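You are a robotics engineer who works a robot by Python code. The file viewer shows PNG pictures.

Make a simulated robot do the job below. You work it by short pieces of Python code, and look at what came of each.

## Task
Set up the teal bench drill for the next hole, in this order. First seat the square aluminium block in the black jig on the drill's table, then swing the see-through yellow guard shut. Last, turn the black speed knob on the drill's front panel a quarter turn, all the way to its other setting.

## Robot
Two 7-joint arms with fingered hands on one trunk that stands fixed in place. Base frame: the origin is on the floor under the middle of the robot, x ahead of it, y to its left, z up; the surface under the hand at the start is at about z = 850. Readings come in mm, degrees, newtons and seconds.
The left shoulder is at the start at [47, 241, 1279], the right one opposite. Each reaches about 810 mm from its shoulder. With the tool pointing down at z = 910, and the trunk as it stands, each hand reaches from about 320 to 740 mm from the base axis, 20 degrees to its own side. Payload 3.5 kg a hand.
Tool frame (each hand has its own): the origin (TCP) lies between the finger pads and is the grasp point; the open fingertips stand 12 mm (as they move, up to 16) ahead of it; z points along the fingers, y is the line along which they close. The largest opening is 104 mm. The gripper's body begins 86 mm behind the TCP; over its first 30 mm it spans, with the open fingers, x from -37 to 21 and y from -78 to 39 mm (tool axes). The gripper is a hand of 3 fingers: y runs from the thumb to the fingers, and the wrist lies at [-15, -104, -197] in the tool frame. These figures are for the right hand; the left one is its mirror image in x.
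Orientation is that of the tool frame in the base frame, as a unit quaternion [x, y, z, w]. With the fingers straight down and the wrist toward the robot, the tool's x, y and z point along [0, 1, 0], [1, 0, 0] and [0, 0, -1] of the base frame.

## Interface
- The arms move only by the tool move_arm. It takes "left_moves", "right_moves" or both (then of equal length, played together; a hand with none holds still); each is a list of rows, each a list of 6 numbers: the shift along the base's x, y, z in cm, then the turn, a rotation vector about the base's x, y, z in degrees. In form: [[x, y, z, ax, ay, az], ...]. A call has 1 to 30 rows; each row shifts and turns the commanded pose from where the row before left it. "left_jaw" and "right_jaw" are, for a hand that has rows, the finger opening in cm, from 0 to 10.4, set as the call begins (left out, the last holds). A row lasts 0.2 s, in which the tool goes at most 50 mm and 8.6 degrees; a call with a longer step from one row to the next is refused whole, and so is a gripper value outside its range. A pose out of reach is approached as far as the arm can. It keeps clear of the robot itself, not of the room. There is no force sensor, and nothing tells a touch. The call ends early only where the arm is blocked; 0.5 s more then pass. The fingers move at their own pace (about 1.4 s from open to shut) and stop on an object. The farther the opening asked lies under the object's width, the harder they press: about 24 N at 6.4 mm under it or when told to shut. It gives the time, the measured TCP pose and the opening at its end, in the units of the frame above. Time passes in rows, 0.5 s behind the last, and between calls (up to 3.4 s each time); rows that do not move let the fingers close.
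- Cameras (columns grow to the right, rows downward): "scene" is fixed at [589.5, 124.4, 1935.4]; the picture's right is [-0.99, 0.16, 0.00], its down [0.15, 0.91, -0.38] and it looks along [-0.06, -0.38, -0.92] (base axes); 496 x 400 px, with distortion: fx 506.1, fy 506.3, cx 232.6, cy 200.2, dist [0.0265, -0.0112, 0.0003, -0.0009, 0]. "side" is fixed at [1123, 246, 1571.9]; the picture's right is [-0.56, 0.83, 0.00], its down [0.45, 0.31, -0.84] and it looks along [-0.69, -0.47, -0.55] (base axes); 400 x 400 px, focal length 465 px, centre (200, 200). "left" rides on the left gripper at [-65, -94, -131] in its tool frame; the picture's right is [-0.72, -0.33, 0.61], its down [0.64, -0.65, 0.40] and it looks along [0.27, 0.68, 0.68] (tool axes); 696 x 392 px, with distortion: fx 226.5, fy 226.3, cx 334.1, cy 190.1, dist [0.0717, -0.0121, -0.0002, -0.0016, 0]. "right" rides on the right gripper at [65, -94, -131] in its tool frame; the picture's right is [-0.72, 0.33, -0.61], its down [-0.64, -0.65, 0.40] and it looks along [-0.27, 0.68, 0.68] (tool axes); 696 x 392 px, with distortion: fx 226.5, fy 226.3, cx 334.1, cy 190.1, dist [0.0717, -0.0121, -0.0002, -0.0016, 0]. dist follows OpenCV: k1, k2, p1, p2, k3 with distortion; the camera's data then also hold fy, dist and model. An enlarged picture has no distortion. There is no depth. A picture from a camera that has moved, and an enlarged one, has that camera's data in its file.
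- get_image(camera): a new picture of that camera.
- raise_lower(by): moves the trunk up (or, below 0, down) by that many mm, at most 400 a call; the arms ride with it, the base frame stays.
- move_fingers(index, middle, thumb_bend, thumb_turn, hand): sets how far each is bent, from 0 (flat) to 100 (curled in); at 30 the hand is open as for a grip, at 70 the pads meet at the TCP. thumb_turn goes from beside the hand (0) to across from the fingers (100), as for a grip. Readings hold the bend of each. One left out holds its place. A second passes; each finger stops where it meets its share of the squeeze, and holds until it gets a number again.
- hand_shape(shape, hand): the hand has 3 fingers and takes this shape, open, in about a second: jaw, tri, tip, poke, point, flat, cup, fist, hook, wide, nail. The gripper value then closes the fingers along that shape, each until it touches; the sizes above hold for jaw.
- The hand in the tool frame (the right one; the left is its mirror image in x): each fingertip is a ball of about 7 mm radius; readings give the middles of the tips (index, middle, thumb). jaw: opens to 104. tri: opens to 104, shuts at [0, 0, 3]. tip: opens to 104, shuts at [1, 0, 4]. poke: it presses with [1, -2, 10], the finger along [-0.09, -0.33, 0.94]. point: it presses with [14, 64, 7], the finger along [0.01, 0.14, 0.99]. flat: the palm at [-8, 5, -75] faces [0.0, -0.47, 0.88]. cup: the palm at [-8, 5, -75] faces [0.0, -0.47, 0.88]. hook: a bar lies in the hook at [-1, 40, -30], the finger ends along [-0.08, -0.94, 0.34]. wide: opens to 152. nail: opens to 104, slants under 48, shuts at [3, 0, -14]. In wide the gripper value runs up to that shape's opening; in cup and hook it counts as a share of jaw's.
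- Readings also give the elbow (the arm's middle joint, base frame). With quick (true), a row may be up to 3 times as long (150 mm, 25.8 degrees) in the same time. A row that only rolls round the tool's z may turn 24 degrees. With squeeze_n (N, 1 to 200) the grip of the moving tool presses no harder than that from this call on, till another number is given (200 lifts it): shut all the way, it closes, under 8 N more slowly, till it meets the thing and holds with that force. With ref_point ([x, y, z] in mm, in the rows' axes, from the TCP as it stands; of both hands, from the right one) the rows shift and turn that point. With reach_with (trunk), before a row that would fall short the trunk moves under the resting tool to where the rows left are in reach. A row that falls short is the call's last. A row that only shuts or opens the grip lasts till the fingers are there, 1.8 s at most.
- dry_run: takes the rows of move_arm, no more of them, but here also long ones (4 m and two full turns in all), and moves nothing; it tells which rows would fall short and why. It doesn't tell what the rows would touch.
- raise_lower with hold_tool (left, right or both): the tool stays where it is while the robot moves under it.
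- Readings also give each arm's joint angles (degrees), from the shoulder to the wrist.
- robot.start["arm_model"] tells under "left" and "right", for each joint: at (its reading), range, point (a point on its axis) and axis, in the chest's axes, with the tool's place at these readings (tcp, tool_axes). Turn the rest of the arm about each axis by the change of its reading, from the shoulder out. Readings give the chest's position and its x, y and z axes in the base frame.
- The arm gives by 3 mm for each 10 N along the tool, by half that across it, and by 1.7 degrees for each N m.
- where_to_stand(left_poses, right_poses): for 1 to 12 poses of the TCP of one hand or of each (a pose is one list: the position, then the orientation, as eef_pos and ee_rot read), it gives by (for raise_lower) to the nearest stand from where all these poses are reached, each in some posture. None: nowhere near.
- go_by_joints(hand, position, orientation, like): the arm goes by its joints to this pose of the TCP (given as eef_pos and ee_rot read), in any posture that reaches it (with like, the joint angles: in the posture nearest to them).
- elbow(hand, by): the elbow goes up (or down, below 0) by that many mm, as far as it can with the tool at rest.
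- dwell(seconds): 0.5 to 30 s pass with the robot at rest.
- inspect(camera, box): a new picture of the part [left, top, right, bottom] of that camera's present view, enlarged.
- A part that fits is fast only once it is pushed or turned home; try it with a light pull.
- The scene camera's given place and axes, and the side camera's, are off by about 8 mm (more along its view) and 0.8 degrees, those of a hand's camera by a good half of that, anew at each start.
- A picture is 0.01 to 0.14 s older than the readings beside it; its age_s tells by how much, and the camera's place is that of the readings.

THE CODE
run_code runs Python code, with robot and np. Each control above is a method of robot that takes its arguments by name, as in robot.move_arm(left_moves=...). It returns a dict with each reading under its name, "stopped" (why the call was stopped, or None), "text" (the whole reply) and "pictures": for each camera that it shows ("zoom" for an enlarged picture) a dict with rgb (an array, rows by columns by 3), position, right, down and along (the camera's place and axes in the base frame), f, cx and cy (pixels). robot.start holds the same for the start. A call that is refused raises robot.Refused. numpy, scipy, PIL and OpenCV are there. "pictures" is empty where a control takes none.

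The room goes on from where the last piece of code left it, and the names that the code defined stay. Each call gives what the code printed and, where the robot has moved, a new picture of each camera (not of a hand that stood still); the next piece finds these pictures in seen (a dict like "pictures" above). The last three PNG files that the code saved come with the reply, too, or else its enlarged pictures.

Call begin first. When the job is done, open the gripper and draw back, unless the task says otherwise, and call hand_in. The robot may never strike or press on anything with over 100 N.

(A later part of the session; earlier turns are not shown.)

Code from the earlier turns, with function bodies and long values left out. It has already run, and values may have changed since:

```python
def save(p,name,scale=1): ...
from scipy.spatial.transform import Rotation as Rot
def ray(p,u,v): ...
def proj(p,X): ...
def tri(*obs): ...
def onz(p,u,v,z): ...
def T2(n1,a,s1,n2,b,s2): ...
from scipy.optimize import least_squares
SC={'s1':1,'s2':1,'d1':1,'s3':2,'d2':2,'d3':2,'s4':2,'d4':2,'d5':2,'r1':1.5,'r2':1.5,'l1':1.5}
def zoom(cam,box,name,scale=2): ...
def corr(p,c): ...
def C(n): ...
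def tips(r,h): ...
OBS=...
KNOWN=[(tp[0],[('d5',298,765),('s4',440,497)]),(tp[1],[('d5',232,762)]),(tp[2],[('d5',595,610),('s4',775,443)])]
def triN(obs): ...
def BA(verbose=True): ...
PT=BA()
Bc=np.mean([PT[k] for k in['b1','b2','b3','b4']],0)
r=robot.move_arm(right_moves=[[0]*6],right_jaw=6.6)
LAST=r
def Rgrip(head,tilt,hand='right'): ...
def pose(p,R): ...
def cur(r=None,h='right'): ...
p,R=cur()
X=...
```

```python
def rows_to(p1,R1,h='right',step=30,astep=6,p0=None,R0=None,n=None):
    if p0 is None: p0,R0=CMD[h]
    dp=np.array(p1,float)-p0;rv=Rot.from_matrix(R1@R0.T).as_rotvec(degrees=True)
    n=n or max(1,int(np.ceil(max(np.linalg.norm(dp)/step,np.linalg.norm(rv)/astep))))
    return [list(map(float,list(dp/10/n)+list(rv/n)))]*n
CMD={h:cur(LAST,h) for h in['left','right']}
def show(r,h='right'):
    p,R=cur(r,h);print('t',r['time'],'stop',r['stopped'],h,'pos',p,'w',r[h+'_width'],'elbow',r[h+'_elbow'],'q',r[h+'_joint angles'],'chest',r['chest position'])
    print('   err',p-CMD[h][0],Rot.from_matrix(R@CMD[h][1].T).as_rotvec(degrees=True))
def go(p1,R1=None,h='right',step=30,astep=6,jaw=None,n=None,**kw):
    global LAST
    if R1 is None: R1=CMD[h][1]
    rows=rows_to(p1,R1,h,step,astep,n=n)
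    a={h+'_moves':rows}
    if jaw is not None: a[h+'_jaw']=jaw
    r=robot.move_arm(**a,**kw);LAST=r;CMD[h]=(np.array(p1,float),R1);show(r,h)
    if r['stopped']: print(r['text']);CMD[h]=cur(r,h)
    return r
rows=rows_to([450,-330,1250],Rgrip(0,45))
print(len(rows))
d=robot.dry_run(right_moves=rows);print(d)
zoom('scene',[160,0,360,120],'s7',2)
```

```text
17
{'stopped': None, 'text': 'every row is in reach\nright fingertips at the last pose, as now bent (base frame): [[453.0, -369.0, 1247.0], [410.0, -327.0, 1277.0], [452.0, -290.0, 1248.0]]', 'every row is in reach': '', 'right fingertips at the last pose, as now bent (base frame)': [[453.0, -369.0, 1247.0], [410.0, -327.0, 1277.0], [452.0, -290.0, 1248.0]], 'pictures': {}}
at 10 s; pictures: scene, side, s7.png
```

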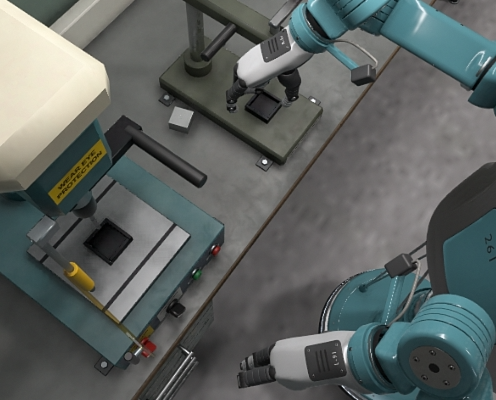

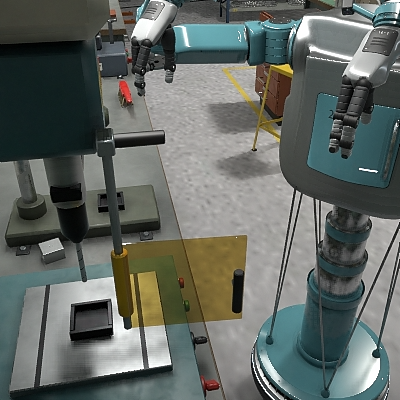

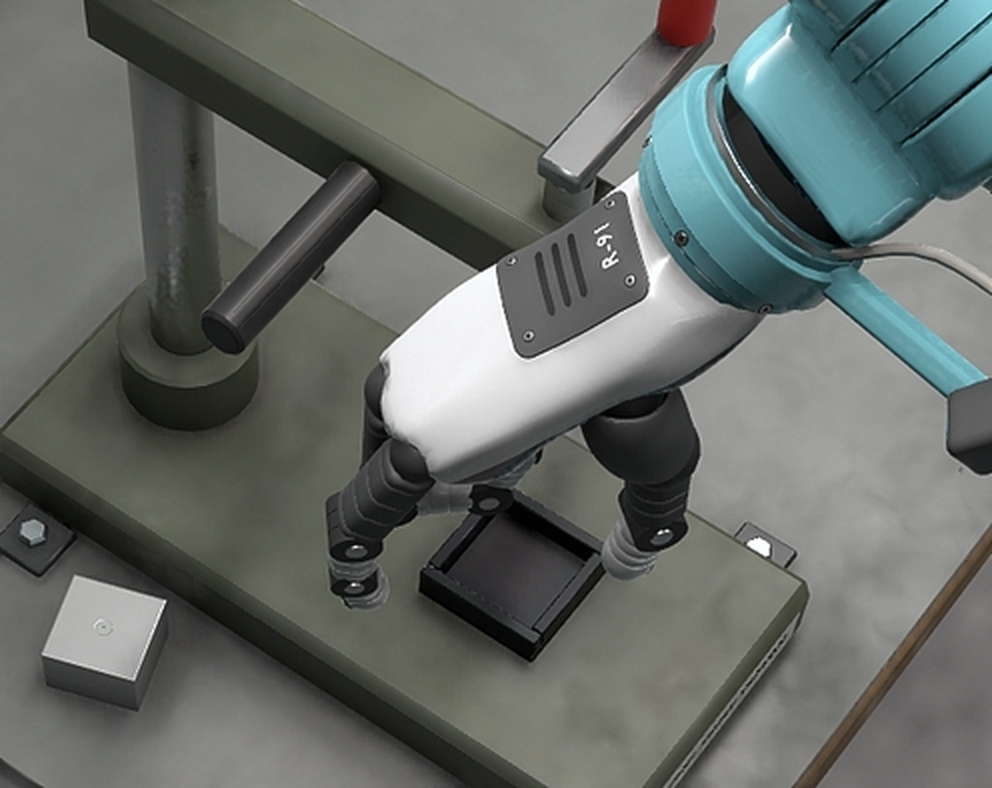

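```python
r=go([500,-360,1270],Rgrip(0,45))
```

```text
t 14.2 stop None right pos [ 499.5 -361.7 1270.4] w 66.2 elbow [212.0, -489.5, 1324.7] q [104.1, 60.7, -79.3, 124.1, 47.4, -116.1, 150.5] chest [25.5, -0.4, 1293.8]
   err [-0.5 -1.7  0.4] [-0.12 -0.18 -0.3 ]
at 14 s; pictures: scene, right, side
```

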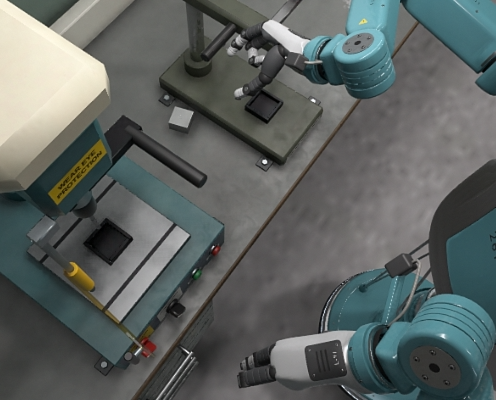

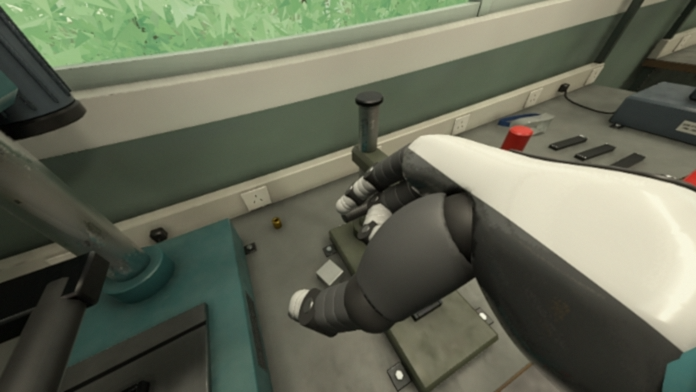

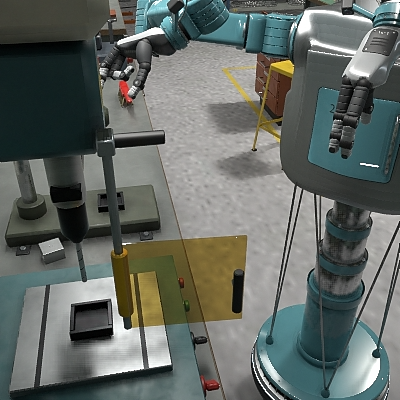

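```python
AM=robot.start['arm_model']
def fk(q,h,cp,ca):
    m=AM[h];T=np.eye(4);pts=[]
    for i in range(7):
        P=np.array(m['point'][i]);a=np.array(m['axis'][i]);a=a/np.linalg.norm(a)
        pts.append((T@np.r_[P,1])[:3])
        Ri=Rot.from_rotvec(a*np.radians(q[i]-m['at'][i])).as_matrix();Ti=np.eye(4);Ti[:3,:3]=Ri;Ti[:3,3]=P-Ri@P;T=T@Ti
    tcp=(T@np.r_[m['tcp'],1])[:3];R=T[:3,:3]@np.array(m['tool_axes']).T
    A=np.array(ca).T
    return np.array(cp)+A@tcp,A@R,np.array(cp)+np.array(pts)@A.T
r=LAST;print(r['chest axes'])
p,R,pts=fk(r['right_joint angles'],'right',r['chest position'],r['chest axes']);print(p,r['right_eef_pos']);print(pts);print((pts-p)@R)
def ik_family(pt,Rt,h,cp,ca,N=60,seed=0):
    rng=np.random.default_rng(seed);lo,hi=np.array(AM[h]['range']).T;out=[]
    for k in range(N):
        q0=rng.uniform(lo*.8+hi*.2,lo*.2+hi*.8)
        def f(q):
            p,R,_=fk(q,h,cp,ca);return np.r_[p-pt,200*Rot.from_matrix(R@Rt.T).as_rotvec()]
        so=least_squares(f,q0,bounds=(lo,hi),max_nfev=40)
        if so.cost<1: out.append((so.x,fk(so.x,h,cp,ca)[2][3]))
    out.sort(key=lambda a:a[1][2]);return out
import time;t=time.time()
for nm,pt,Rt,cz in [('pick',[594,-532,878],Rgrip(-25,45),1090),('jig',[767,-205,1005],Rgrip(44.6,45),1090),('jig',[767,-205,1005],Rgrip(44.6,45),990)]:
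    print(nm,cz)
    for q,e in ik_family(np.array(pt),Rt,'right',[26,0,cz],r['chest axes'],N=25): print('  ',q.round(),e.round())
print(time.time()-t)
```

```text
[[0.9977, 0.0, -0.0679], [0.0, 1.0, 0.0001], [0.0679, -0.0001, 0.9977]]
[ 499.98 -361.54 1270.75] [499.5, -361.7, 1270.4]
[[  45.45 -173.9  1292.42]
 [  45.45 -240.9  1292.42]
 [  88.99 -319.86 1300.21]
 [ 214.02 -490.11 1328.12]
 [ 274.29 -424.1  1355.88]
 [ 350.17 -256.17 1399.17]
 [ 381.11 -289.44 1368.2 ]]
[[-306.08 -185.2  -338.07]
 [-305.87 -118.2  -337.78]
 [-269.36  -39.47 -312.1 ]
 [-160.78  130.14 -242.5 ]
 [ -98.79   63.83 -219.69]
 [ -15.12 -104.47 -197.22]
 [ -15.11  -71.39 -153.3 ]]
pick 1090
   [ 45.  12.  10.  80. -41. -86. 105.] [ 258. -311.  884.]
   [ 46.   8.  16.  80. 133.  82. -79.] [ 265. -289.  885.]
   [ 44.  18.   3.  80. -34. -89. 110.] [ 252. -336.  888.]
   [ 47.   3.  23.  80. -52. -78.  97.] [ 272. -266.  889.]
   [ 44.  21.  -0.  80. -31. -91. 112.] [ 249. -347.  891.]
   [ 44.  25.  -6.  80. 155.  93. -63.] [ 244. -367.  898.]
   [ 45.  32. -15.  80. -17. -96. 123.] [ 239. -392.  912.]
   [ 54.  -8.  40.  80. -66. -66.  90.] [ 291. -215.  913.]
   [ 46.  32. -16.  80. 163.  96. -56.] [ 239. -394.  913.]
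   [ 54.  45. -39.  80.   2. -98. 139.] [ 234. -440.  959.]
   [ 66. -18.  61.  80. -81. -50.  85.] [ 312. -173.  961.]
   [ 65.  51. -60.  80.  15. -96. 149.] [ 236. -459. 1000.]
   [  78.   54.  -81.   80. -153.   93.  -22.] [ 240. -467. 1038.]
   [ 82.  54. -88.  80.  30. -92. 160.] [ 242. -468. 1049.]
   [  94.  -21.  106.   80. -123.  -22.   94.] [ 338. -159. 1080.]
   [  99.   52. -115.   80.   42.  -85.  169.] [ 252. -462. 1096.]
   [105. -16. 124.  80.  13.  15. -54.] [ 340. -181. 1128.]
jig 1090
   [ 73.  -0.  -1.  54.  -2. -67.  62.] [ 338. -240. 1006.]
   [ 73.   5. -11.  54.   6. -67.  68.] [ 338. -261. 1009.]
   [ 73.   6. -14.  54.   8. -67.  69.] [ 337. -265. 1010.]
   [  74.   -9.   19.   54.  164.   66. -129.] [ 337. -201. 1013.]
   [ 75.  10. -22.  54.  14. -66.  74.] [ 337. -282. 1016.]
   [  78.   15.  -35.   54. -157.   64. -100.] [ 336. -303. 1028.]
   [ 80. -18.  42.  54. -33. -61.  39.] [ 334. -163. 1037.]
   [ 80.  18. -42.  54.  28. -63.  84.] [ 336. -313. 1038.]
   [ 81.  19. -46.  54.  30. -62.  85.] [ 335. -318. 1042.]
   [  81.   19.  -46.   54. -149.   62.  -94.] [ 335. -318. 1042.]
   [ 81.  19. -47.  54.  32. -61.  86.] [ 335. -320. 1044.]
   [ 82.  20. -50.  54.  33. -61.  87.] [ 335. -322. 1048.]
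   [ 82.  20. -50.  54.  33. -61.  87.] [ 335. -323. 1048.]
   [ 86.  22. -60.  54.  40. -58.  92.] [ 334. -332. 1064.]
   [  86.   22.  -60.   54. -140.   58.  -88.] [ 334. -333. 1064.]
   [  87.   23.  -63.   54. -139.   57.  -87.] [ 333. -335. 1068.]
   [  89.   24.  -68.   54. -136.   56.  -85.] [ 333. -338. 1076.]
   [ 90.  24. -70.  54.  46. -55.  95.] [ 332. -339. 1078.]
   [  97.   25.  -87.   54. -124.   50.  -79.] [ 330. -344. 1106.]
   [ 101.   25.  -95.   54. -119.   47.  -76.] [ 329. -344. 1120.]
   [ 105.   25. -105.   54.   66.  -43.  106.] [ 328. -342. 1136.]
   [ 120.   15. -146.   54.   98.  -25.  111.] [ 322. -302. 1197.]
   [ 120.   15. -147.   54.   99.  -24.  111.] [ 322. -301. 1198.]
jig 990
   [ 88.   3. -10.  44.   6. -72.  66.] [ 349. -254.  988.]
   [  89.   -7.   16.   44.  164.   71. -126.] [ 348. -214.  990.]
   [ 90.   8. -24.  44.  18. -71.  71.] [ 347. -272.  994.]
   [ 90.   8. -24.  44.  18. -71.  71.] [ 347. -273.  994.]
   [ 90.   9. -26.  44.  20. -70.  72.] [ 347. -276.  995.]
   [ 91.  10. -30.  44.  23. -70.  74.] [ 346. -280.  998.]
   [ 92.  12. -36.  44.  28. -69.  76.] [ 345. -288. 1003.]
   [ 93. -14.  39.  44. -35. -67.  46.] [ 343. -185. 1005.]
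   [ 95.  15. -46.  44.  36. -67.  80.] [ 343. -298. 1012.]
   [  95.   15.  -47.   44. -144.   67. -100.] [ 342. -299. 1013.]
   [ 95.  15. -47.  44.  36. -67.  80.] [ 342. -299. 1013.]
   [  96.   16.  -53.   44. -139.   65.  -98.] [ 341. -304. 1019.]
   [100.  18. -64.  44.  50. -62.  85.] [ 337. -312. 1032.]
   [101.  19. -68.  44.  53. -61.  86.] [ 336. -314. 1037.]
   [103.  20. -74.  44.  57. -59.  88.] [ 334. -316. 1044.]
   [ 106.   20.  -81.   44. -118.   57.  -91.] [ 332. -318. 1053.]
   [ 107.   20.  -84.   44. -115.   56.  -90.] [ 331. -319. 1057.]
   [ 110.   20.  -92.   44. -109.   54.  -89.] [ 328. -319. 1067.]
   [ 114.   20. -104.   44.   80.  -49.   92.] [ 324. -317. 1082.]
   [ 123.   15. -133.   44.  107.  -39.   91.] [ 315. -299. 1116.]
22.697941780090332
at 14 s; pictures: none, as the robot has not moved
```

```python
def sync(r):
    global LAST
    LAST=r
    for h in['left','right']: CMD[h]=cur(r,h)
r=robot.raise_lower(by=-200);print(r['text']);sync(r)
r=go([520,-400,1030],Rgrip(0,45))
```

```text
time: 17.4
left_eef_pos: [498.7, 90.4, 1094.6]
left_ee_rot: [0.707, 0.707, 0.001, 0.001]
left_width: 103.9
left_shape: jaw
left_bend: [30.0, 30.0, 30.0, 97.0]
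left_fingertips: [[-6.2, 58.1, 2.8], [11.3, 59.2, 3.7], [0.2, -58.7, 2.5]]
left_joint angles: [112.3, 24.7, -58.2, 110.3, 70.3, -115.2, 73.9]
left_elbow: [383.3, 346.1, 1143.8]
right_eef_pos: [498.6, -360.7, 1070.9]
right_ee_rot: [0.924, -0.002, 0.382, 0.001]
right_width: 66.2
right_shape: tip
right_bend: [44.0, 93.0, 44.0, 100.0]
right_fingertips: [[0.3, 39.7, 3.8], [-9.0, -3.3, -46.8], [0.2, -41.0, 2.9]]
right_joint angles: [135.3, 66.5, -98.0, 136.3, 59.7, -115.5, 160.2]
right_elbow: [230.2, -505.2, 1162.3]
trunk travel left (down, up): [-187.0, 567.0]
chest position: [85.0, 1.0, 1093.0]
chest axes: [[0.9717, 0.0, -0.236], [0.0, 1.0, 0.0], [0.236, 0.0, 0.9717]]
t 18.5 stop None right pos [ 520.5 -399.2 1030.2] w 66.2 elbow [211.1, -522.0, 1131.4] q [129.4, 73.5, -101.9, 133.9, 48.7, -106.3, 155.0] chest [84.5, 1.2, 1092.9]
   err [0.5 0.8 0.2] [0.06 0.08 0.15]
at 18 s; pictures: scene, right, left, side
```

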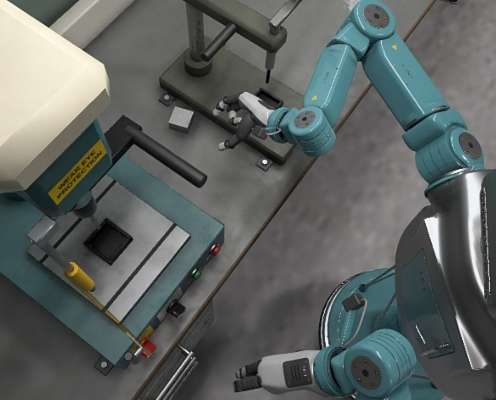

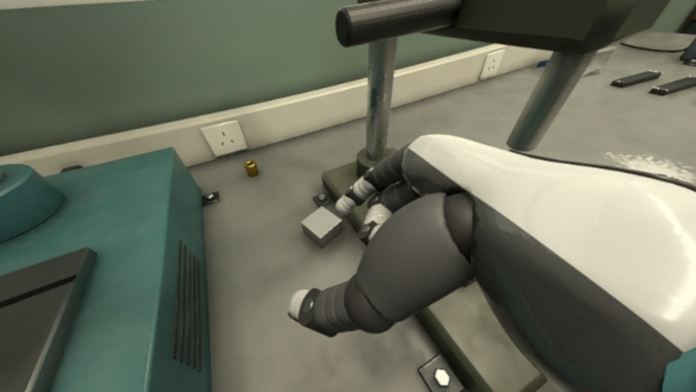

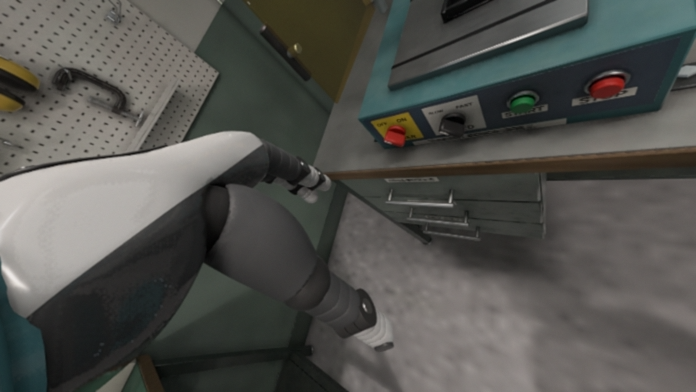

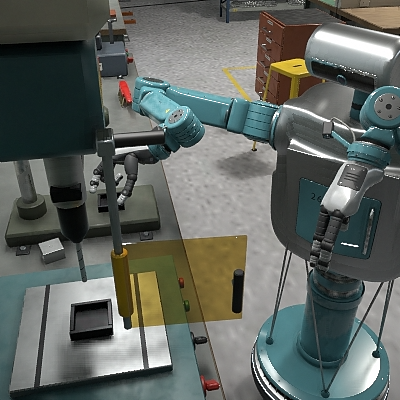

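```python
def ik_near(pt,Rt,h,q0,r=None,ez=None):
    r=r or LAST;lo,hi=np.array(AM[h]['range']).T
    def f(q):
        p,R,pts=fk(q,h,r['chest position'],r['chest axes'])
        return np.r_[p-pt,200*Rot.from_matrix(R@Rt.T).as_rotvec(),0.003*(q-q0),0 if ez is None else .1*(pts[3][2]-ez)]
    so=least_squares(f,np.clip(q0,lo+.01,hi-.01),bounds=(lo,hi));return so.x,fk(so.x,h,r['chest position'],r['chest axes'])[2],so.cost
q0=np.array(LAST['right_joint angles'])
for ez in[1080,1040,1000,960,920]:
    q,pts,c=ik_near(np.array([594,-532,878]),Rgrip(-25,45),'right',q0,ez=ez);print(ez,q.round(),pts[3].round(),pts[4].round(),pts[5].round(),round(c,2))
for ez in[1080,1040,1000,960,920]:
    q,pts,c=ik_near(np.array([520,-400,1030]),Rgrip(0,45),'right',q0,ez=ez);print(ez,q.round(),pts[3].round(),pts[4].round(),pts[5].round(),round(c,2))
zoom('right',[280,180,370,260],'r3',1.5)
zoom('scene',[230,0,330,100],'s8',1.5)
zoom('left',[350,70,530,170],'l2',1.5)
```

```text
1080 [ 103.   64. -105.   97.   35.  -94.  170.] [ 262. -498. 1080.] [ 349. -474. 1056.] [ 502. -374. 1007.] 0.01
1040 [ 84.  64. -79.  97.  27. -98. 162.] [ 254. -498. 1040.] [ 343. -475. 1026.] [ 502. -374. 1007.] 0.02
1000 [  67.   61.  -56.   97.   18. -102.  153.] [ 248. -491. 1000.] [ 339. -469.  996.] [ 502. -374. 1007.] 0.04
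960 [  54.   54.  -36.   97.    7. -104.  144.] [ 245. -475.  960.] [ 337. -457.  967.] [ 502. -374. 1007.] 0.06
920 [  47.   45.  -21.   97.   -4. -104.  132.] [ 246. -447.  920.] [ 338. -437.  937.] [ 502. -374. 1007.] 0.08
1080 [  93.   72.  -61.  134.   42. -114.  146.] [ 221. -519. 1080.] [ 285. -457. 1109.] [ 370. -296. 1159.] 0.01
1040 [  87.   72.  -55.  134.   40. -115.  145.] [ 222. -518. 1071.] [ 286. -457. 1102.] [ 369. -297. 1158.] 5.4
1000 [  85.   71.  -53.  134.   40. -115.  144.] [ 221. -518. 1067.] [ 285. -457. 1099.] [ 369. -298. 1158.] 25.04
960 [  82.   71.  -50.  134.   39. -115.  143.] [ 221. -518. 1063.] [ 285. -458. 1096.] [ 368. -299. 1157.] 58.98
920 [  80.   71.  -47.  134.   38. -115.  142.] [ 220. -517. 1058.] [ 284. -458. 1092.] [ 368. -301. 1156.] 107.17
at 18 s; pictures: r3.png, s8.png, l2.png
```

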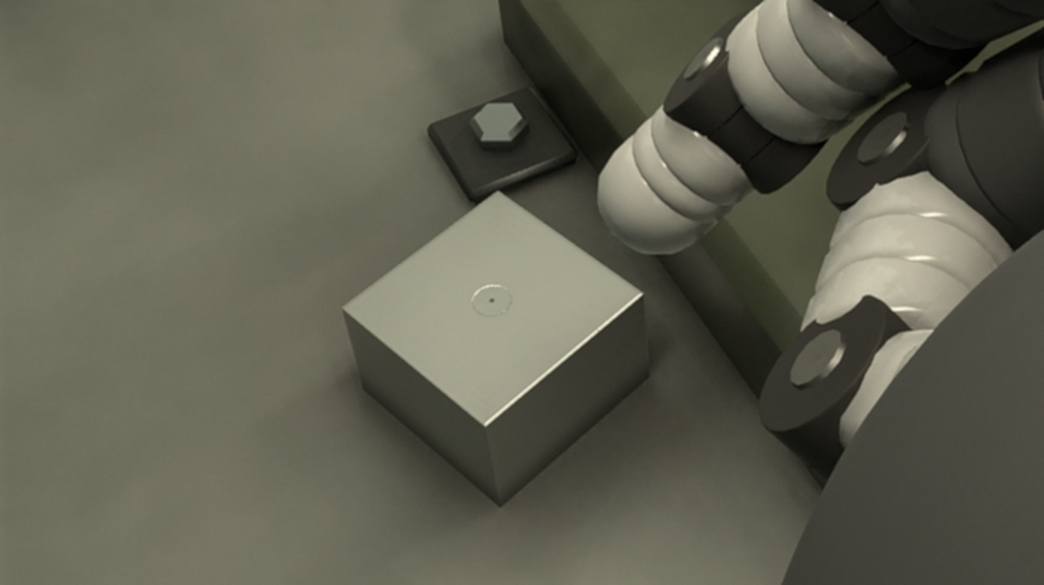

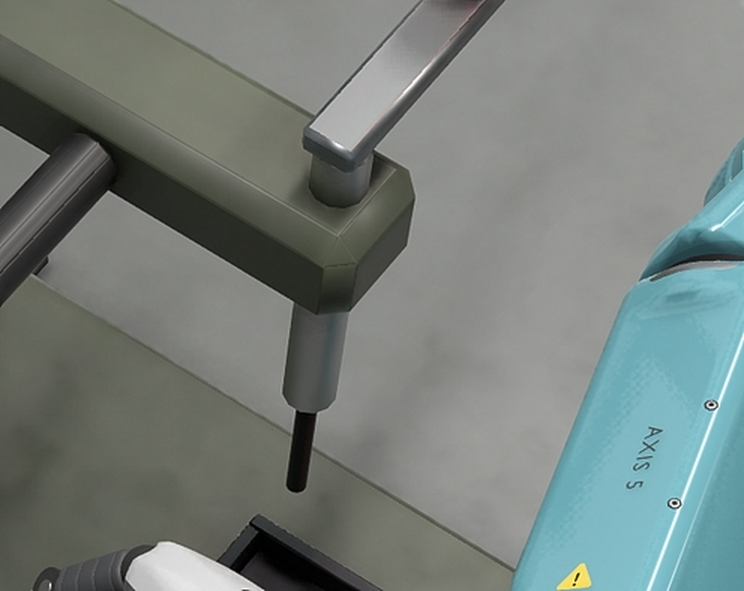

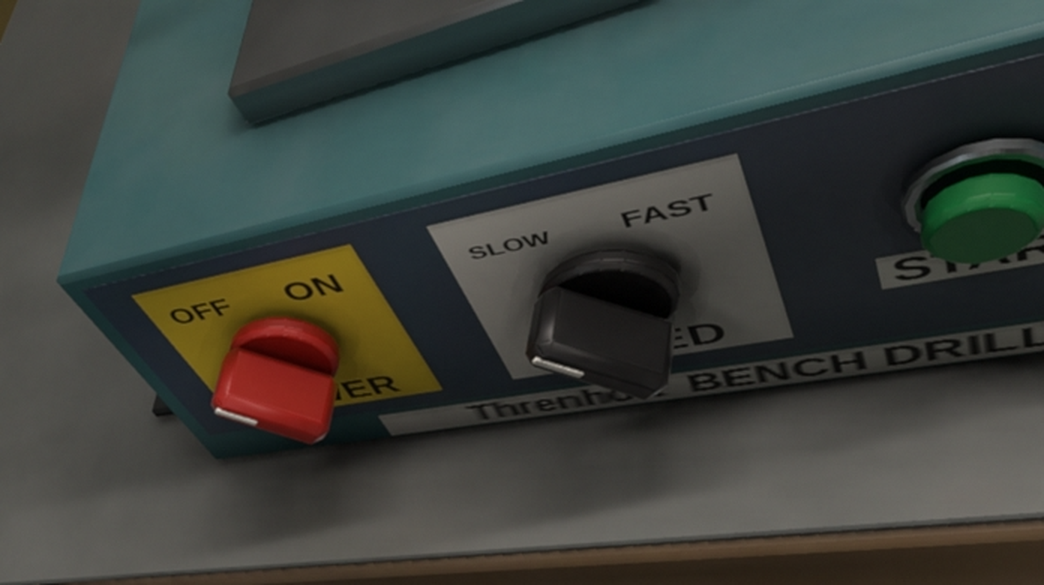

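```python
OBS['b1'].append(('r3',499,191));OBS['b2'].append(('r3',643,294));OBS['b3'].append(('r3',486,426));OBS['b4'].append(('r3',343,308))
OBS['b3l'].append(('r3',501,505));OBS['b4l'].append(('r3',362,388));OBS['boltB'].append(('r3',498,119))
OBS['baseFL'].append(('l2',60,278));OBS['tFL'].append(('l2',229,94));OBS['green'].append(('l2',985,230))
pp,RR=cur();KNOWN.append((tips(LAST,'right')[0],[('r3',655,197)]))
PT=BA()
X=triN([('s4',622,452),('d4',493,340)]);print('press jig',X)
def atxy(n,u,v,xy):
    o,d=ray(C(n),u/SC[n],v/SC[n]);t=((np.array(xy)-o[:2])@d[:2])/(d[:2]@d[:2]);return o+t*d
for uv in[(296,488),(306,402),(340,195),(338,135)]: print(atxy('s8',*uv,X[0][:2]))
```

```text
scene [-5.6   0.19 -7.02 -0.31  0.99 -0.91]
side [3.76 0.19 6.68 0.46 0.02 0.04]
right [-0.53 -3.64  7.33  0.29  0.31  0.11]
left [ 0.02 -1.29  3.86 -0.05 -0.35  0.28]
jA [ 768.31 -251.9   994.4 ] [0.36 0.43 0.32]
jB [ 720.9  -205.57  993.41] [2.58 1.2  2.9 ]
jC [ 766.73 -157.24  998.71] [1.84 1.66 1.62]
jD [ 814.25 -204.02  999.58] [1.14 0.45 1.53]
tFR [ 607.2  -198.42  975.44] [1.97 0.22 2.32 0.57]
tFL [761.75 -44.94 976.36] [1.65 1.1  1.81 1.7  0.96]
tBR [ 774.98 -365.59  975.47] [0.13 0.13]
b1 [ 605.62 -562.98  881.02] [0.49 0.1  0.46]
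b2 [ 562.82 -542.38  880.54] [0.17 0.13 0.11]
b3 [ 583.51 -499.51  880.72] [0.5  0.13 0.47]
b4 [ 626.42 -519.33  881.78] [0.31 0.14 0.19]
b3l [ 583.86 -499.1   851.59] [0.49 0.21 0.33]
b4l [ 626.95 -519.75  852.33] [0.53 0.53 0.09]
boltB [ 623.54 -603.84  863.01] [0.15 0.31 0.18]
boltF [ 412.5  -391.77  864.16] [0.31 0.12 0.2 ]
green [ 603.08 -126.93  922.17] [0.27 1.71 1.54 1.39 0.79]
red [ 557.9  -172.86  920.66] [0.44 0.77 1.2  0.96]
baseFR [ 538.23 -211.07  962.66] [2.3  1.39 1.1 ]
baseFL [775.44  24.69 961.63] [0.92 0.52 1.05 0.47]
feed [ 575.96 -188.08 1246.03] [0.35 0.32 0.23]
bit [ 768.6  -204.57 1070.83] [0.14 0.14]
known [ 533.7 -277.9 1284.8] [array([-1.08, -1.91]), array([-2.46, -0.88])]
known [ 534.7 -295.1 1282.8] [array([ 2.47, -4.18])]
known [ 417.4 -283.4 1285.2] [array([1.62, 5.08]), array([-8.57, -1.94])]
known [ 523.5  -438.89 1027.68] [array([-19.33,  -2.83])]
press jig (array([ 397.87, -515.93,  921.52]), array([1.32, 1.32]))
[ 395.97 -515.34 1003.02]
[ 396.77 -515.59 1054.63]
[ 395.4  -515.16 1163.12]
[ 398.58 -516.15 1190.19]
at 18 s; pictures: none, as the robot has not moved
```

```python
def segd(a,b,c,d):
    P=a+(b-a)*np.linspace(0,1,40)[:,None];Q=np.array(c)+(np.array(d)-np.array(c))*np.linspace(0,1,40)[:,None]
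    return np.linalg.norm(P[:,None]-Q[None],axis=2).min()
def fake(cz):
    s=(1281-cz)/188;lean=np.radians(4.3+9.3*s)
    return {'chest position':[26.8+58*s,0,cz],'chest axes':[[np.cos(lean),0,-np.sin(lean)],[0,1,0],[np.sin(lean),0,np.cos(lean)]]}
for cz in[1093,1140,1190]:
  for ez in[1040,1000,960,930]:
    q,pts,c=ik_near(np.array([594,-531,876]),Rgrip(-25.4,45),'right',q0,r=fake(cz),ez=ez)
    print(cz,ez,q.round(),pts[3].round(),pts[4].round(),round(c,2),'spindle',round(min(segd(pts[4],pts[5],[397,-516,1003],[397,-516,1160]),segd(pts[3],pts[4],[397,-516,1003],[397,-516,1160]))))
```

```text
1093 1040 [ 84.  64. -80.  97.  27. -99. 163.] [ 256. -498. 1040.] [ 345. -474. 1026.] 0.02 spindle 63
1093 1000 [  67.   60.  -56.   97.   18. -102.  154.] [ 250. -491. 1000.] [ 341. -469.  996.] 0.04 spindle 69
1093 960 [  55.   54.  -37.   97.    8. -104.  144.] [ 247. -475.  960.] [ 338. -457.  966.] 0.06 spindle 85
1093 930 [  49.   48.  -25.   97.   -1. -105.  136.] [ 247. -456.  930.] [ 338. -443.  944.] 0.08 spindle 102
1140 1040 [ 66.  57. -65.  89.  17. -96. 160.] [ 248. -481. 1040.] [ 338. -463. 1023.] 0.04 spindle 75
1140 1000 [ 53.  52. -44.  89.   7. -98. 150.] [ 240. -466. 1000.] [ 332. -452.  993.] 0.06 spindle 86
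1140 960 [ 44.  44. -26.  89.  -5. -98. 139.] [ 235. -440.  960.] [ 329. -432.  962.] 0.09 spindle 107
1140 930 [ 40.  35. -14.  89. -16. -96. 129.] [ 236. -408.  930.] [ 329. -408.  940.] 0.11 spindle 127
1190 1040 [ 52.  48. -50.  79.   6. -91. 155.] [ 237. -450. 1040.] [ 328. -441. 1019.] 0.06 spindle 95
1190 1000 [ 42.  40. -30.  79.  -8. -90. 143.] [ 228. -423. 1000.] [ 321. -421.  988.] 0.09 spindle 112
1190 960 [ 37.  27.  -8.  79. -25. -86. 129.] [ 227. -372.  960.] [ 320. -381.  958.] 0.13 spindle 141
1190 930 [ 38.   9.  15.  79. -44. -75. 112.] [ 242. -293.  940.] [ 332. -320.  942.] 0.71 spindle 169
at 18 s; pictures: none, as the robot has not moved
```

```python
r=robot.raise_lower(by=95,hold_tool='right');sync(r);show(r)
r=go([530,-430,980],Rgrip(-10,45))
r=robot.elbow(hand='right',by=1060-r['right_elbow'][2]);sync(r);show(r)
```

```text
t 20.7 stop None right pos [ 520.2 -398.8 1030.3] w 66.2 elbow [201.8, -511.6, 1211.1] q [114.3, 68.9, -114.2, 128.3, 35.7, -96.0, 166.2] chest [51.7, -1.1, 1188.1]
   err [0. 0. 0.] [0. 0. 0.]
t 21.5 stop None right pos [ 531.3 -429.8  981. ] w 66.2 elbow [222.2, -503.6, 1179.1] q [100.3, 65.5, -107.4, 119.5, 31.7, -99.2, 173.3] chest [51.8, 0.3, 1185.8]
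   err [1.3 0.2 1. ] [ 0.01 -0.36 -0.29]
t 23.3 stop None right pos [ 529.1 -429.6  980.6] w 66.2 elbow [197.4, -486.0, 1066.0] q [47.7, 58.8, -44.0, 119.3, 11.9, -108.7, 148.2] chest [50.3, -0.4, 1189.6]
   err [0. 0. 0.] [0. 0. 0.]
at 23 s; pictures: scene, right, left, side
```

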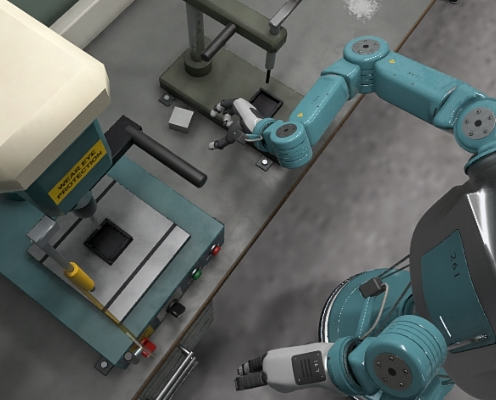

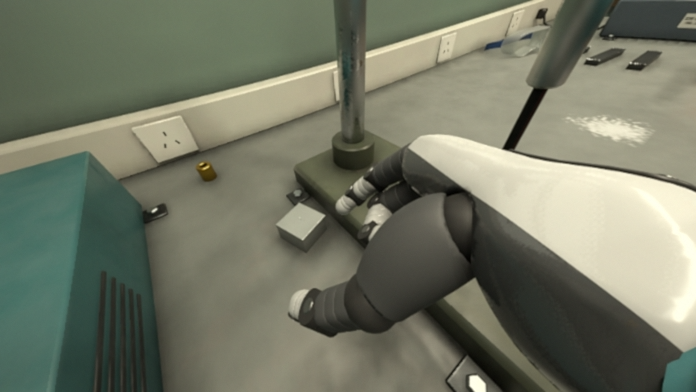

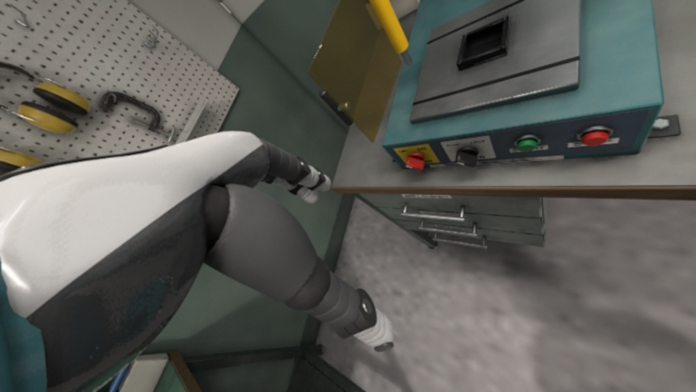

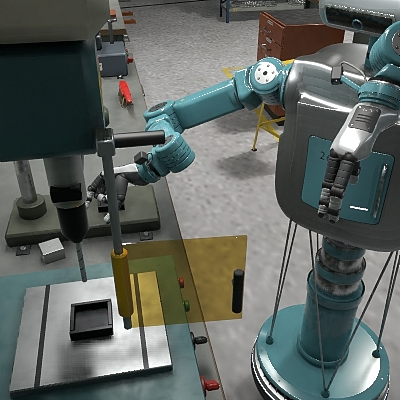

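```python
RG=Rgrip(-25.4,45)
r=go([560,-480,950],Rgrip(-18,45),step=20)
r=go([590.9,-529.2,920],RG,step=15)
zoom('right',[270,180,400,350],'r4',1.5)
zoom('scene',[150,80,230,150],'s9',1.5)
zoom('side',[15,195,95,275],'d7',1.5)
```

```text
t 24.4 stop None right pos [ 561.4 -482.4  947.9] w 66.2 elbow [212.7, -475.8, 1054.4] q [48.4, 55.0, -44.0, 103.2, 8.9, -102.3, 148.4] chest [50.6, -0.4, 1189.5]
   err [ 1.4 -2.4 -2.1] [0.09 0.   0.35]
t 25.9 stop None right pos [ 589.4 -531.9  920. ] w 66.2 elbow [233.8, -454.7, 1045.4] q [51.6, 48.9, -43.9, 84.1, 5.3, -95.6, 148.4] chest [50.2, -0.3, 1189.6]
   err [-1.5 -2.7  0. ] [ 0.26 -0.04 -0.01]
at 26 s; pictures: scene, right, side, r4.png, s9.png, d7.png
```

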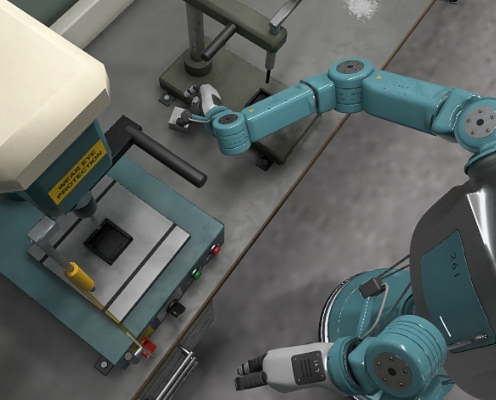

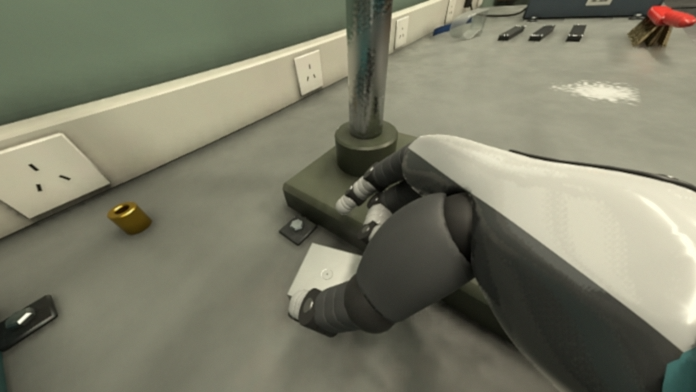

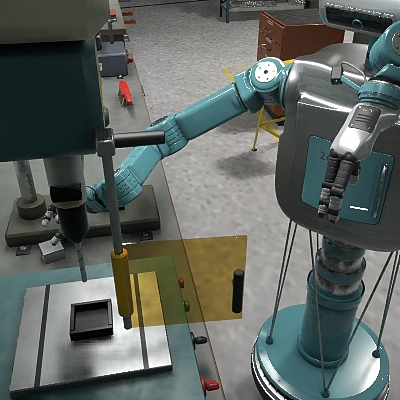

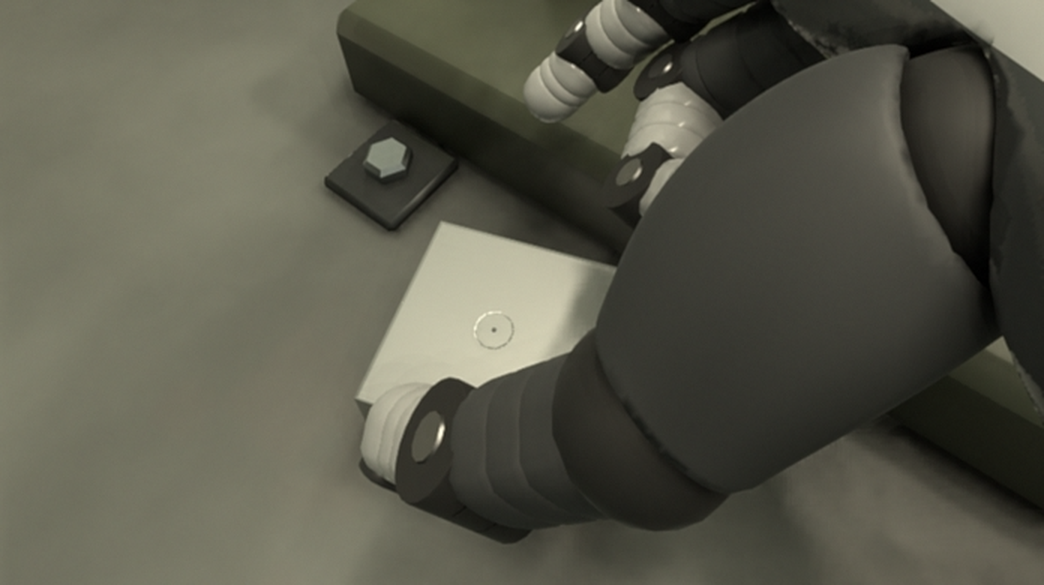

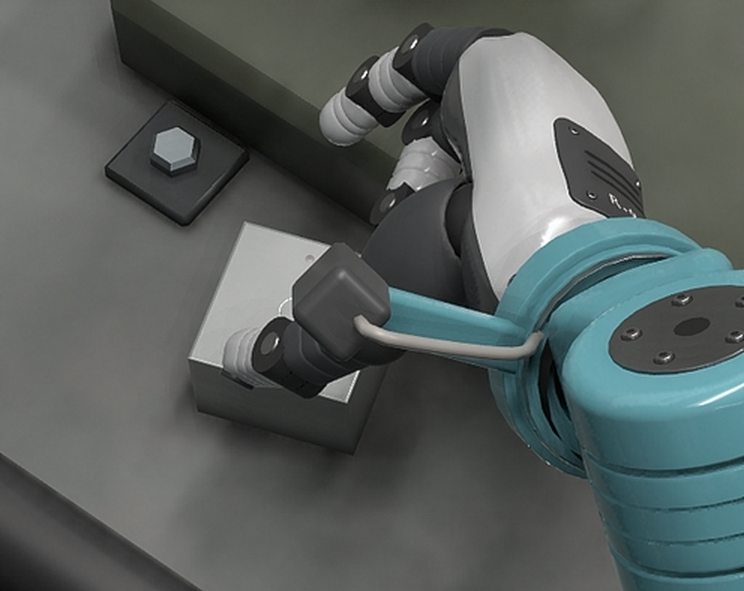

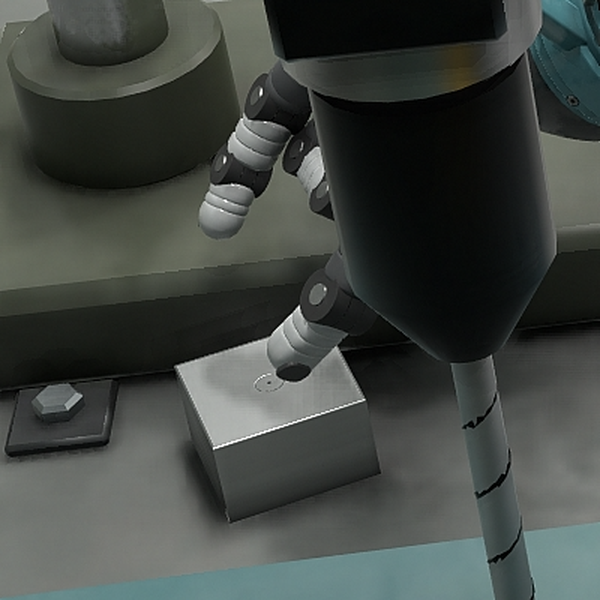

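```python
tp=tips(LAST,'right');print(tp)
print(triN([('s9',341,123),('d7',221,217)]),triN([('s9',244,353),('d7',290,352)]))
KNOWN.append((tp[0],[('s9',341,123),('d7',221,217),('r4',549,98)]))
KNOWN.append((tp[2],[('s9',244,353),('d7',290,352)]))
OBS['b1'].append(('r4',441,222));OBS['b4'].append(('r4',356,399));OBS['boltB'].append(('r4',386,156))
OBS['bc']=[('r4',494,330),('r3',492,300),('d7',269,383),('s2',252,205)]
PT=BA()
```

```text
[[ 574.99 -568.99  917.35]
 [ 555.16 -512.11  946.8 ]
 [ 608.97 -495.8   918.27]]
(array([ 575.14, -566.24,  919.68]), array([0.32, 0.32])) (array([ 610.05, -495.5 ,  919.11]), array([0.54, 0.54]))
scene [-5.1   0.71 -6.54 -0.26  0.96 -0.99]
side [ 5.05 -0.25  6.78  0.43 -0.07 -0.01]
right [ 1.21 -4.19  8.81  0.22  0.07  0.02]
left [ 0.44 -1.21  4.03 -0.08 -0.33  0.26]
jA [ 768.16 -252.06  993.97] [0.4  0.34 0.22]
jB [ 720.65 -205.78  993.01] [2.6  1.19 2.95]
jC [ 766.43 -157.33  998.33] [1.87 1.67 1.69]
jD [ 814.02 -204.12  999.11] [1.02 0.34 1.32]
tFR [ 607.01 -198.66  975.18] [1.97 0.26 2.18 0.47]
tFL [761.28 -45.04 976.  ] [1.68 1.25 1.91 1.81 0.99]
tBR [ 775.08 -365.76  975.05] [0.45 0.45]
b1 [ 605.99 -563.79  880.41] [0.55 0.03 0.47 0.46]
b2 [ 562.99 -543.35  879.79] [0.21 0.11 0.14]
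b3 [ 583.56 -500.48  879.9 ] [0.4  0.1  0.37]
b4 [ 626.76 -519.9   881.24] [0.24 0.15 0.49 0.47]
b3l [ 583.94 -500.06  850.74] [0.54 0.24 0.34]
b4l [ 627.12 -520.62  851.51] [0.51 0.52 0.08]
boltB [ 624.11 -604.45  862.54] [0.42 0.36 0.21 0.67]
boltF [ 412.56 -392.53  863.72] [0.32 0.12 0.2 ]
green [ 602.82 -127.14  921.87] [0.26 1.74 1.68 1.43 0.82]
red [ 557.69 -173.17  920.36] [0.52 0.86 1.33 1.  ]
baseFR [ 538.21 -211.38  962.53] [2.36 1.5  1.1 ]
baseFL [774.84  24.51 961.33] [0.91 0.49 0.95 0.52]
feed [ 575.94 -188.4  1246.09] [0.37 0.54 0.7 ]
bit [ 768.38 -204.63 1070.56] [0.16 0.16]
bc [ 595.08 -531.93  880.39] [0.23 0.26 0.19 0.19]
known [ 533.7 -277.9 1284.8] [array([-0.12, -1.84]), array([-2.5 , -0.74])]
known [ 534.7 -295.1 1282.8] [array([ 3.51, -4.16])]
known [ 417.4 -283.4 1285.2] [array([3.25, 5.09]), array([-8.35, -1.4 ])]
known [ 523.5  -438.89 1027.68] [array([-27.22,   0.92])]
known [ 574.99 -568.99  917.35] [array([ 0.11, -3.32]), array([-1.13,  1.99]), array([ 0.03, -0.91])]
known [ 608.97 -495.8   918.27] [array([5.85, 2.78]), array([ 2.42, -1.84])]
at 26 s; pictures: none, as the robot has not moved
```

```python
def gom(p1,R1=None,h='right',**kw):
    # move relative to the measured pose
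    if R1 is None: R1=CMD[h][1]
    CMD[h]=cur(LAST,h)
    return go(p1,R1,h,**kw)
r=gom([592,-529,895],RG,step=8,jaw=6.2)
r=gom([592,-529,875],RG,step=5)
print(tips(r,'right'))
zoom('right',[270,160,400,350],'r5',1.5)
zoom('scene',[150,80,230,150],'s10',1.5)
zoom('side',[15,205,95,285],'d8',1.5)
```

```text
t 27.2 stop None right pos [ 596.  -527.5  895.4] w 61.1 elbow [233.7, -445.8, 1032.7] q [50.5, 46.4, -44.9, 80.3, 2.9, -93.0, 150.1] chest [50.3, -0.5, 1189.6]
   err [4.  1.5 0.4] [-0.26 -0.03  0.03]
t 28.7 stop None right pos [ 595.1 -524.   877.3] w 58.5 elbow [235.0, -440.8, 1029.6] q [48.8, 45.4, -45.2, 78.9, 1.3, -91.2, 151.6] chest [51.3, 0.1, 1187.5]
   err [3.1 5.  2.3] [-0.66 -0.05  0.37]
[[ 583.67 -556.54  875.69]
 [ 560.65 -502.32  904.39]
 [ 613.63 -489.84  875.86]]
at 29 s; pictures: scene, right, side, r5.png, s10.png, d8.png
```

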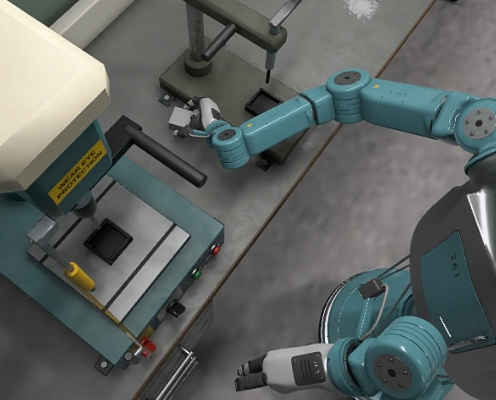

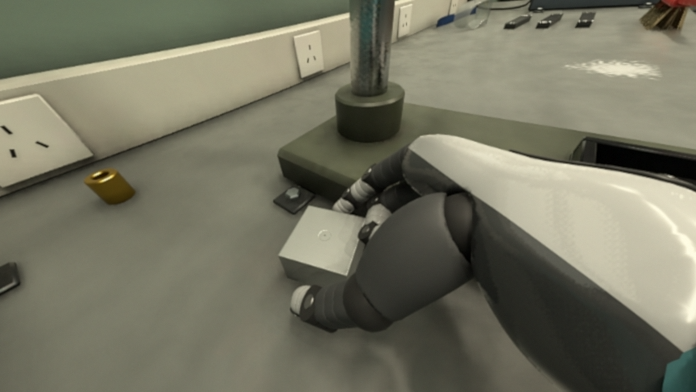

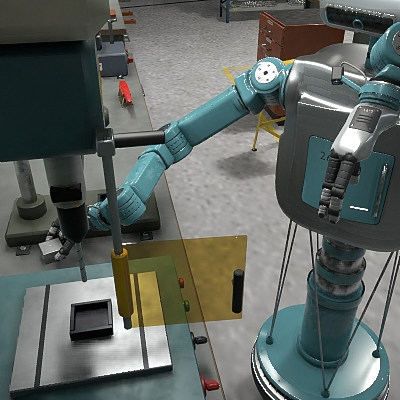

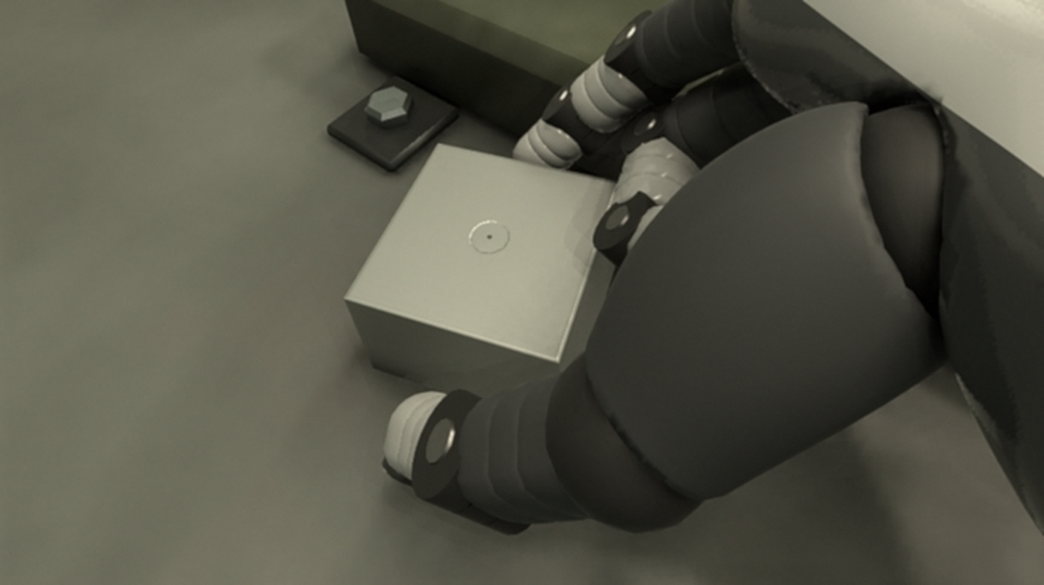

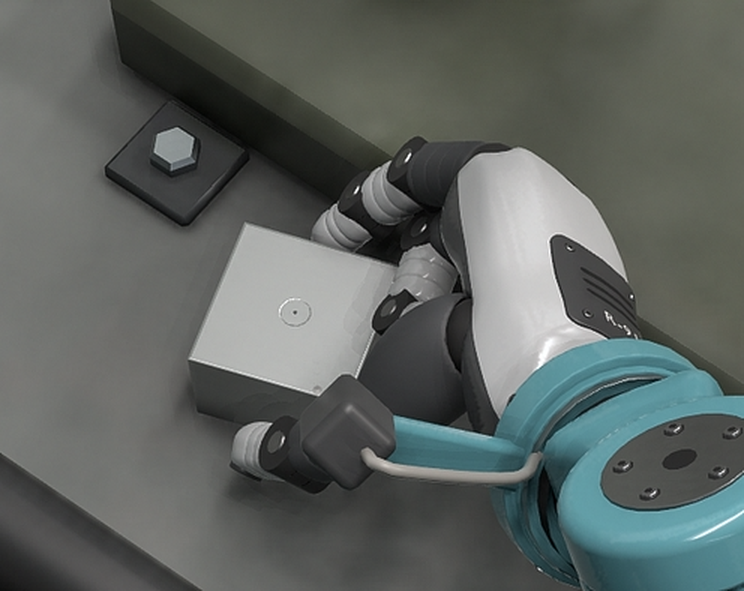

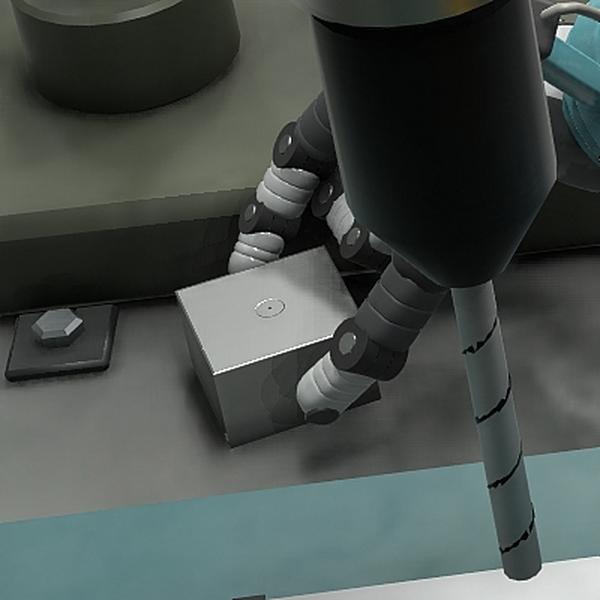

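```python
bc=PT['bc'];fw=np.array([np.cos(np.radians(-25.4)),np.sin(np.radians(-25.4)),0]);yy=RG[:,1]
def inb(X): d=X-bc;return np.array([d@fw,d@yy,d[2]])
print(LAST['right_fingertips'],LAST['right_bend'])
for nm,o in [('idx',[('s10',333,236),('d8',252,264),('r5',541,155)]),('thumb',[('s10',252,443),('d8',320,398)]),('idxDIP',[('s10',357,192),('d8',250,214),('r5',562,97)]),('idxPIP',[('s10',406,155),('d8',289,144),('r5',626,37)]),('midPIP',[('s10',422,227),('d8',326,196),('r5',648,127)]),('midDIP',[('s10',389,310),('d8',352,241),('r5',617,219)]),('bc',[('s10',295,313),('d8',270,308),('r5',489,237)])]:
    X,e=triN(o);print(nm,X,inb(X),e,'press dist',(X[0]+X[1]+15)/1.414)
print([inb(t) for t in tips(LAST,'right')])
print(triN([('s10',115,0),('r5',346,0)]), triN([('s10',122,63),('r5',358,52)]))
```

```text
[[1.0, 34.3, 3.8], [-9.1, -4.8, -47.8], [0.9, -38.8, 2.4]] [49.0, 93.0, 46.0, 100.0]
idx [ 580.82 -556.71  877.52] [-2.25 28.5  -2.87] [0.55 0.74 1.11] press dist 27.66327496526294
thumb [ 611.63 -493.13  873.89] [ -1.69 -42.15  -6.5 ] [1.18 1.18] press dist 94.41776062315763
idxDIP [ 573.21 -562.87  890.4 ] [-6.49 37.34 10.01] [0.54 0.85 0.34] press dist 17.915557184560857
idxPIP [ 557.95 -558.28  911.04] [-22.23  39.73  30.65] [0.67 0.54 0.76] press dist 10.3753985338425
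midPIP [ 555.89 -545.62  893.99] [-29.53  29.18  13.6 ] [0.25 0.95 1.13] press dist 17.8700730200787
midDIP [ 568.79 -518.7   895.62] [-29.42  -0.67  15.23] [0.16 0.81 0.97] press dist 46.03356909065304
bc [ 595.38 -530.31  880.82] [-0.42 -1.59  0.43] [0.45 0.78 1.16] press dist 56.626585082540664
[array([ 0.25, 27.12, -4.7 ]), array([-43.8 , -11.98,  24.  ]), array([ -1.29, -45.97,  -4.53])]
(array([ 637.37, -648.9 ,  873.44]), array([2.03, 2.03])) (array([ 637.12, -638.63,  856.97]), array([0.87, 0.87]))
at 29 s; pictures: none, as the robot has not moved
```

```python
p,R=cur()
CMD['right']=(np.array([592,-529,875.]),RG)
r=go(np.array([592,-529,875.])-3*yy,RG,jaw=0,squeeze_n=15,n=1)
r=robot.move_arm(right_moves=[[0]*6]*3);LAST=r;show(r);print(r['right_fingertips'])
r=go(CMD['right'][0]+np.array([0,0,6])-4*yy,step=4)
r=go(CMD['right'][0]-22*yy,step=6)
print(r['right_fingertips'])
zoom('right',[270,160,400,350],'r6',1.5)
zoom('scene',[150,90,230,160],'s11',1.5)
zoom('side',[15,205,95,285],'d9',1.5)
```

```text
t 29.6 stop None right pos [ 594.5 -525.   875.5] w 50.9 elbow [234.3, -441.7, 1033.6] q [49.6, 45.7, -46.9, 78.7, 2.4, -91.3, 152.6] chest [51.0, -0.4, 1188.0]
   err [1.21 1.29 0.5 ] [-0.33  0.03  0.26]
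t 30.8 stop None right pos [ 594.2 -525.3  874.3] w 43.4 elbow [231.1, -441.8, 1027.7] q [49.5, 45.8, -46.9, 78.7, 2.5, -91.3, 152.8] chest [51.0, -0.4, 1188.0]
   err [ 0.91  0.99 -0.7 ] [-0.3  -0.02  0.14]
[[1.0, 29.9, 3.5], [-9.4, -4.1, -54.3], [0.3, -27.1, 2.9]]
t 31.8 stop None right pos [ 593.8 -521.5  879.7] w 43.1 elbow [235.6, -442.3, 1031.2] q [49.8, 45.7, -46.7, 79.1, 2.6, -91.9, 152.4] chest [50.9, 0.3, 1188.9]
   err [-1.2   1.18 -1.3 ] [-0.23  0.12  0.05]
t 32.8 stop None right pos [ 604.2 -502.6  878.8] w 43.1 elbow [249.9, -428.0, 1027.1] q [51.3, 42.5, -47.2, 77.9, 1.2, -93.8, 152.3] chest [51.0, 0.5, 1188.9]
   err [-0.24  0.2  -2.2 ] [-0.23  0.12  0.05]
[[0.1, 30.4, 3.9], [-9.0, -3.5, -58.4], [-0.9, -27.2, 3.2]]
at 33 s; pictures: scene, right, side, r6.png, s11.png, d9.png
```

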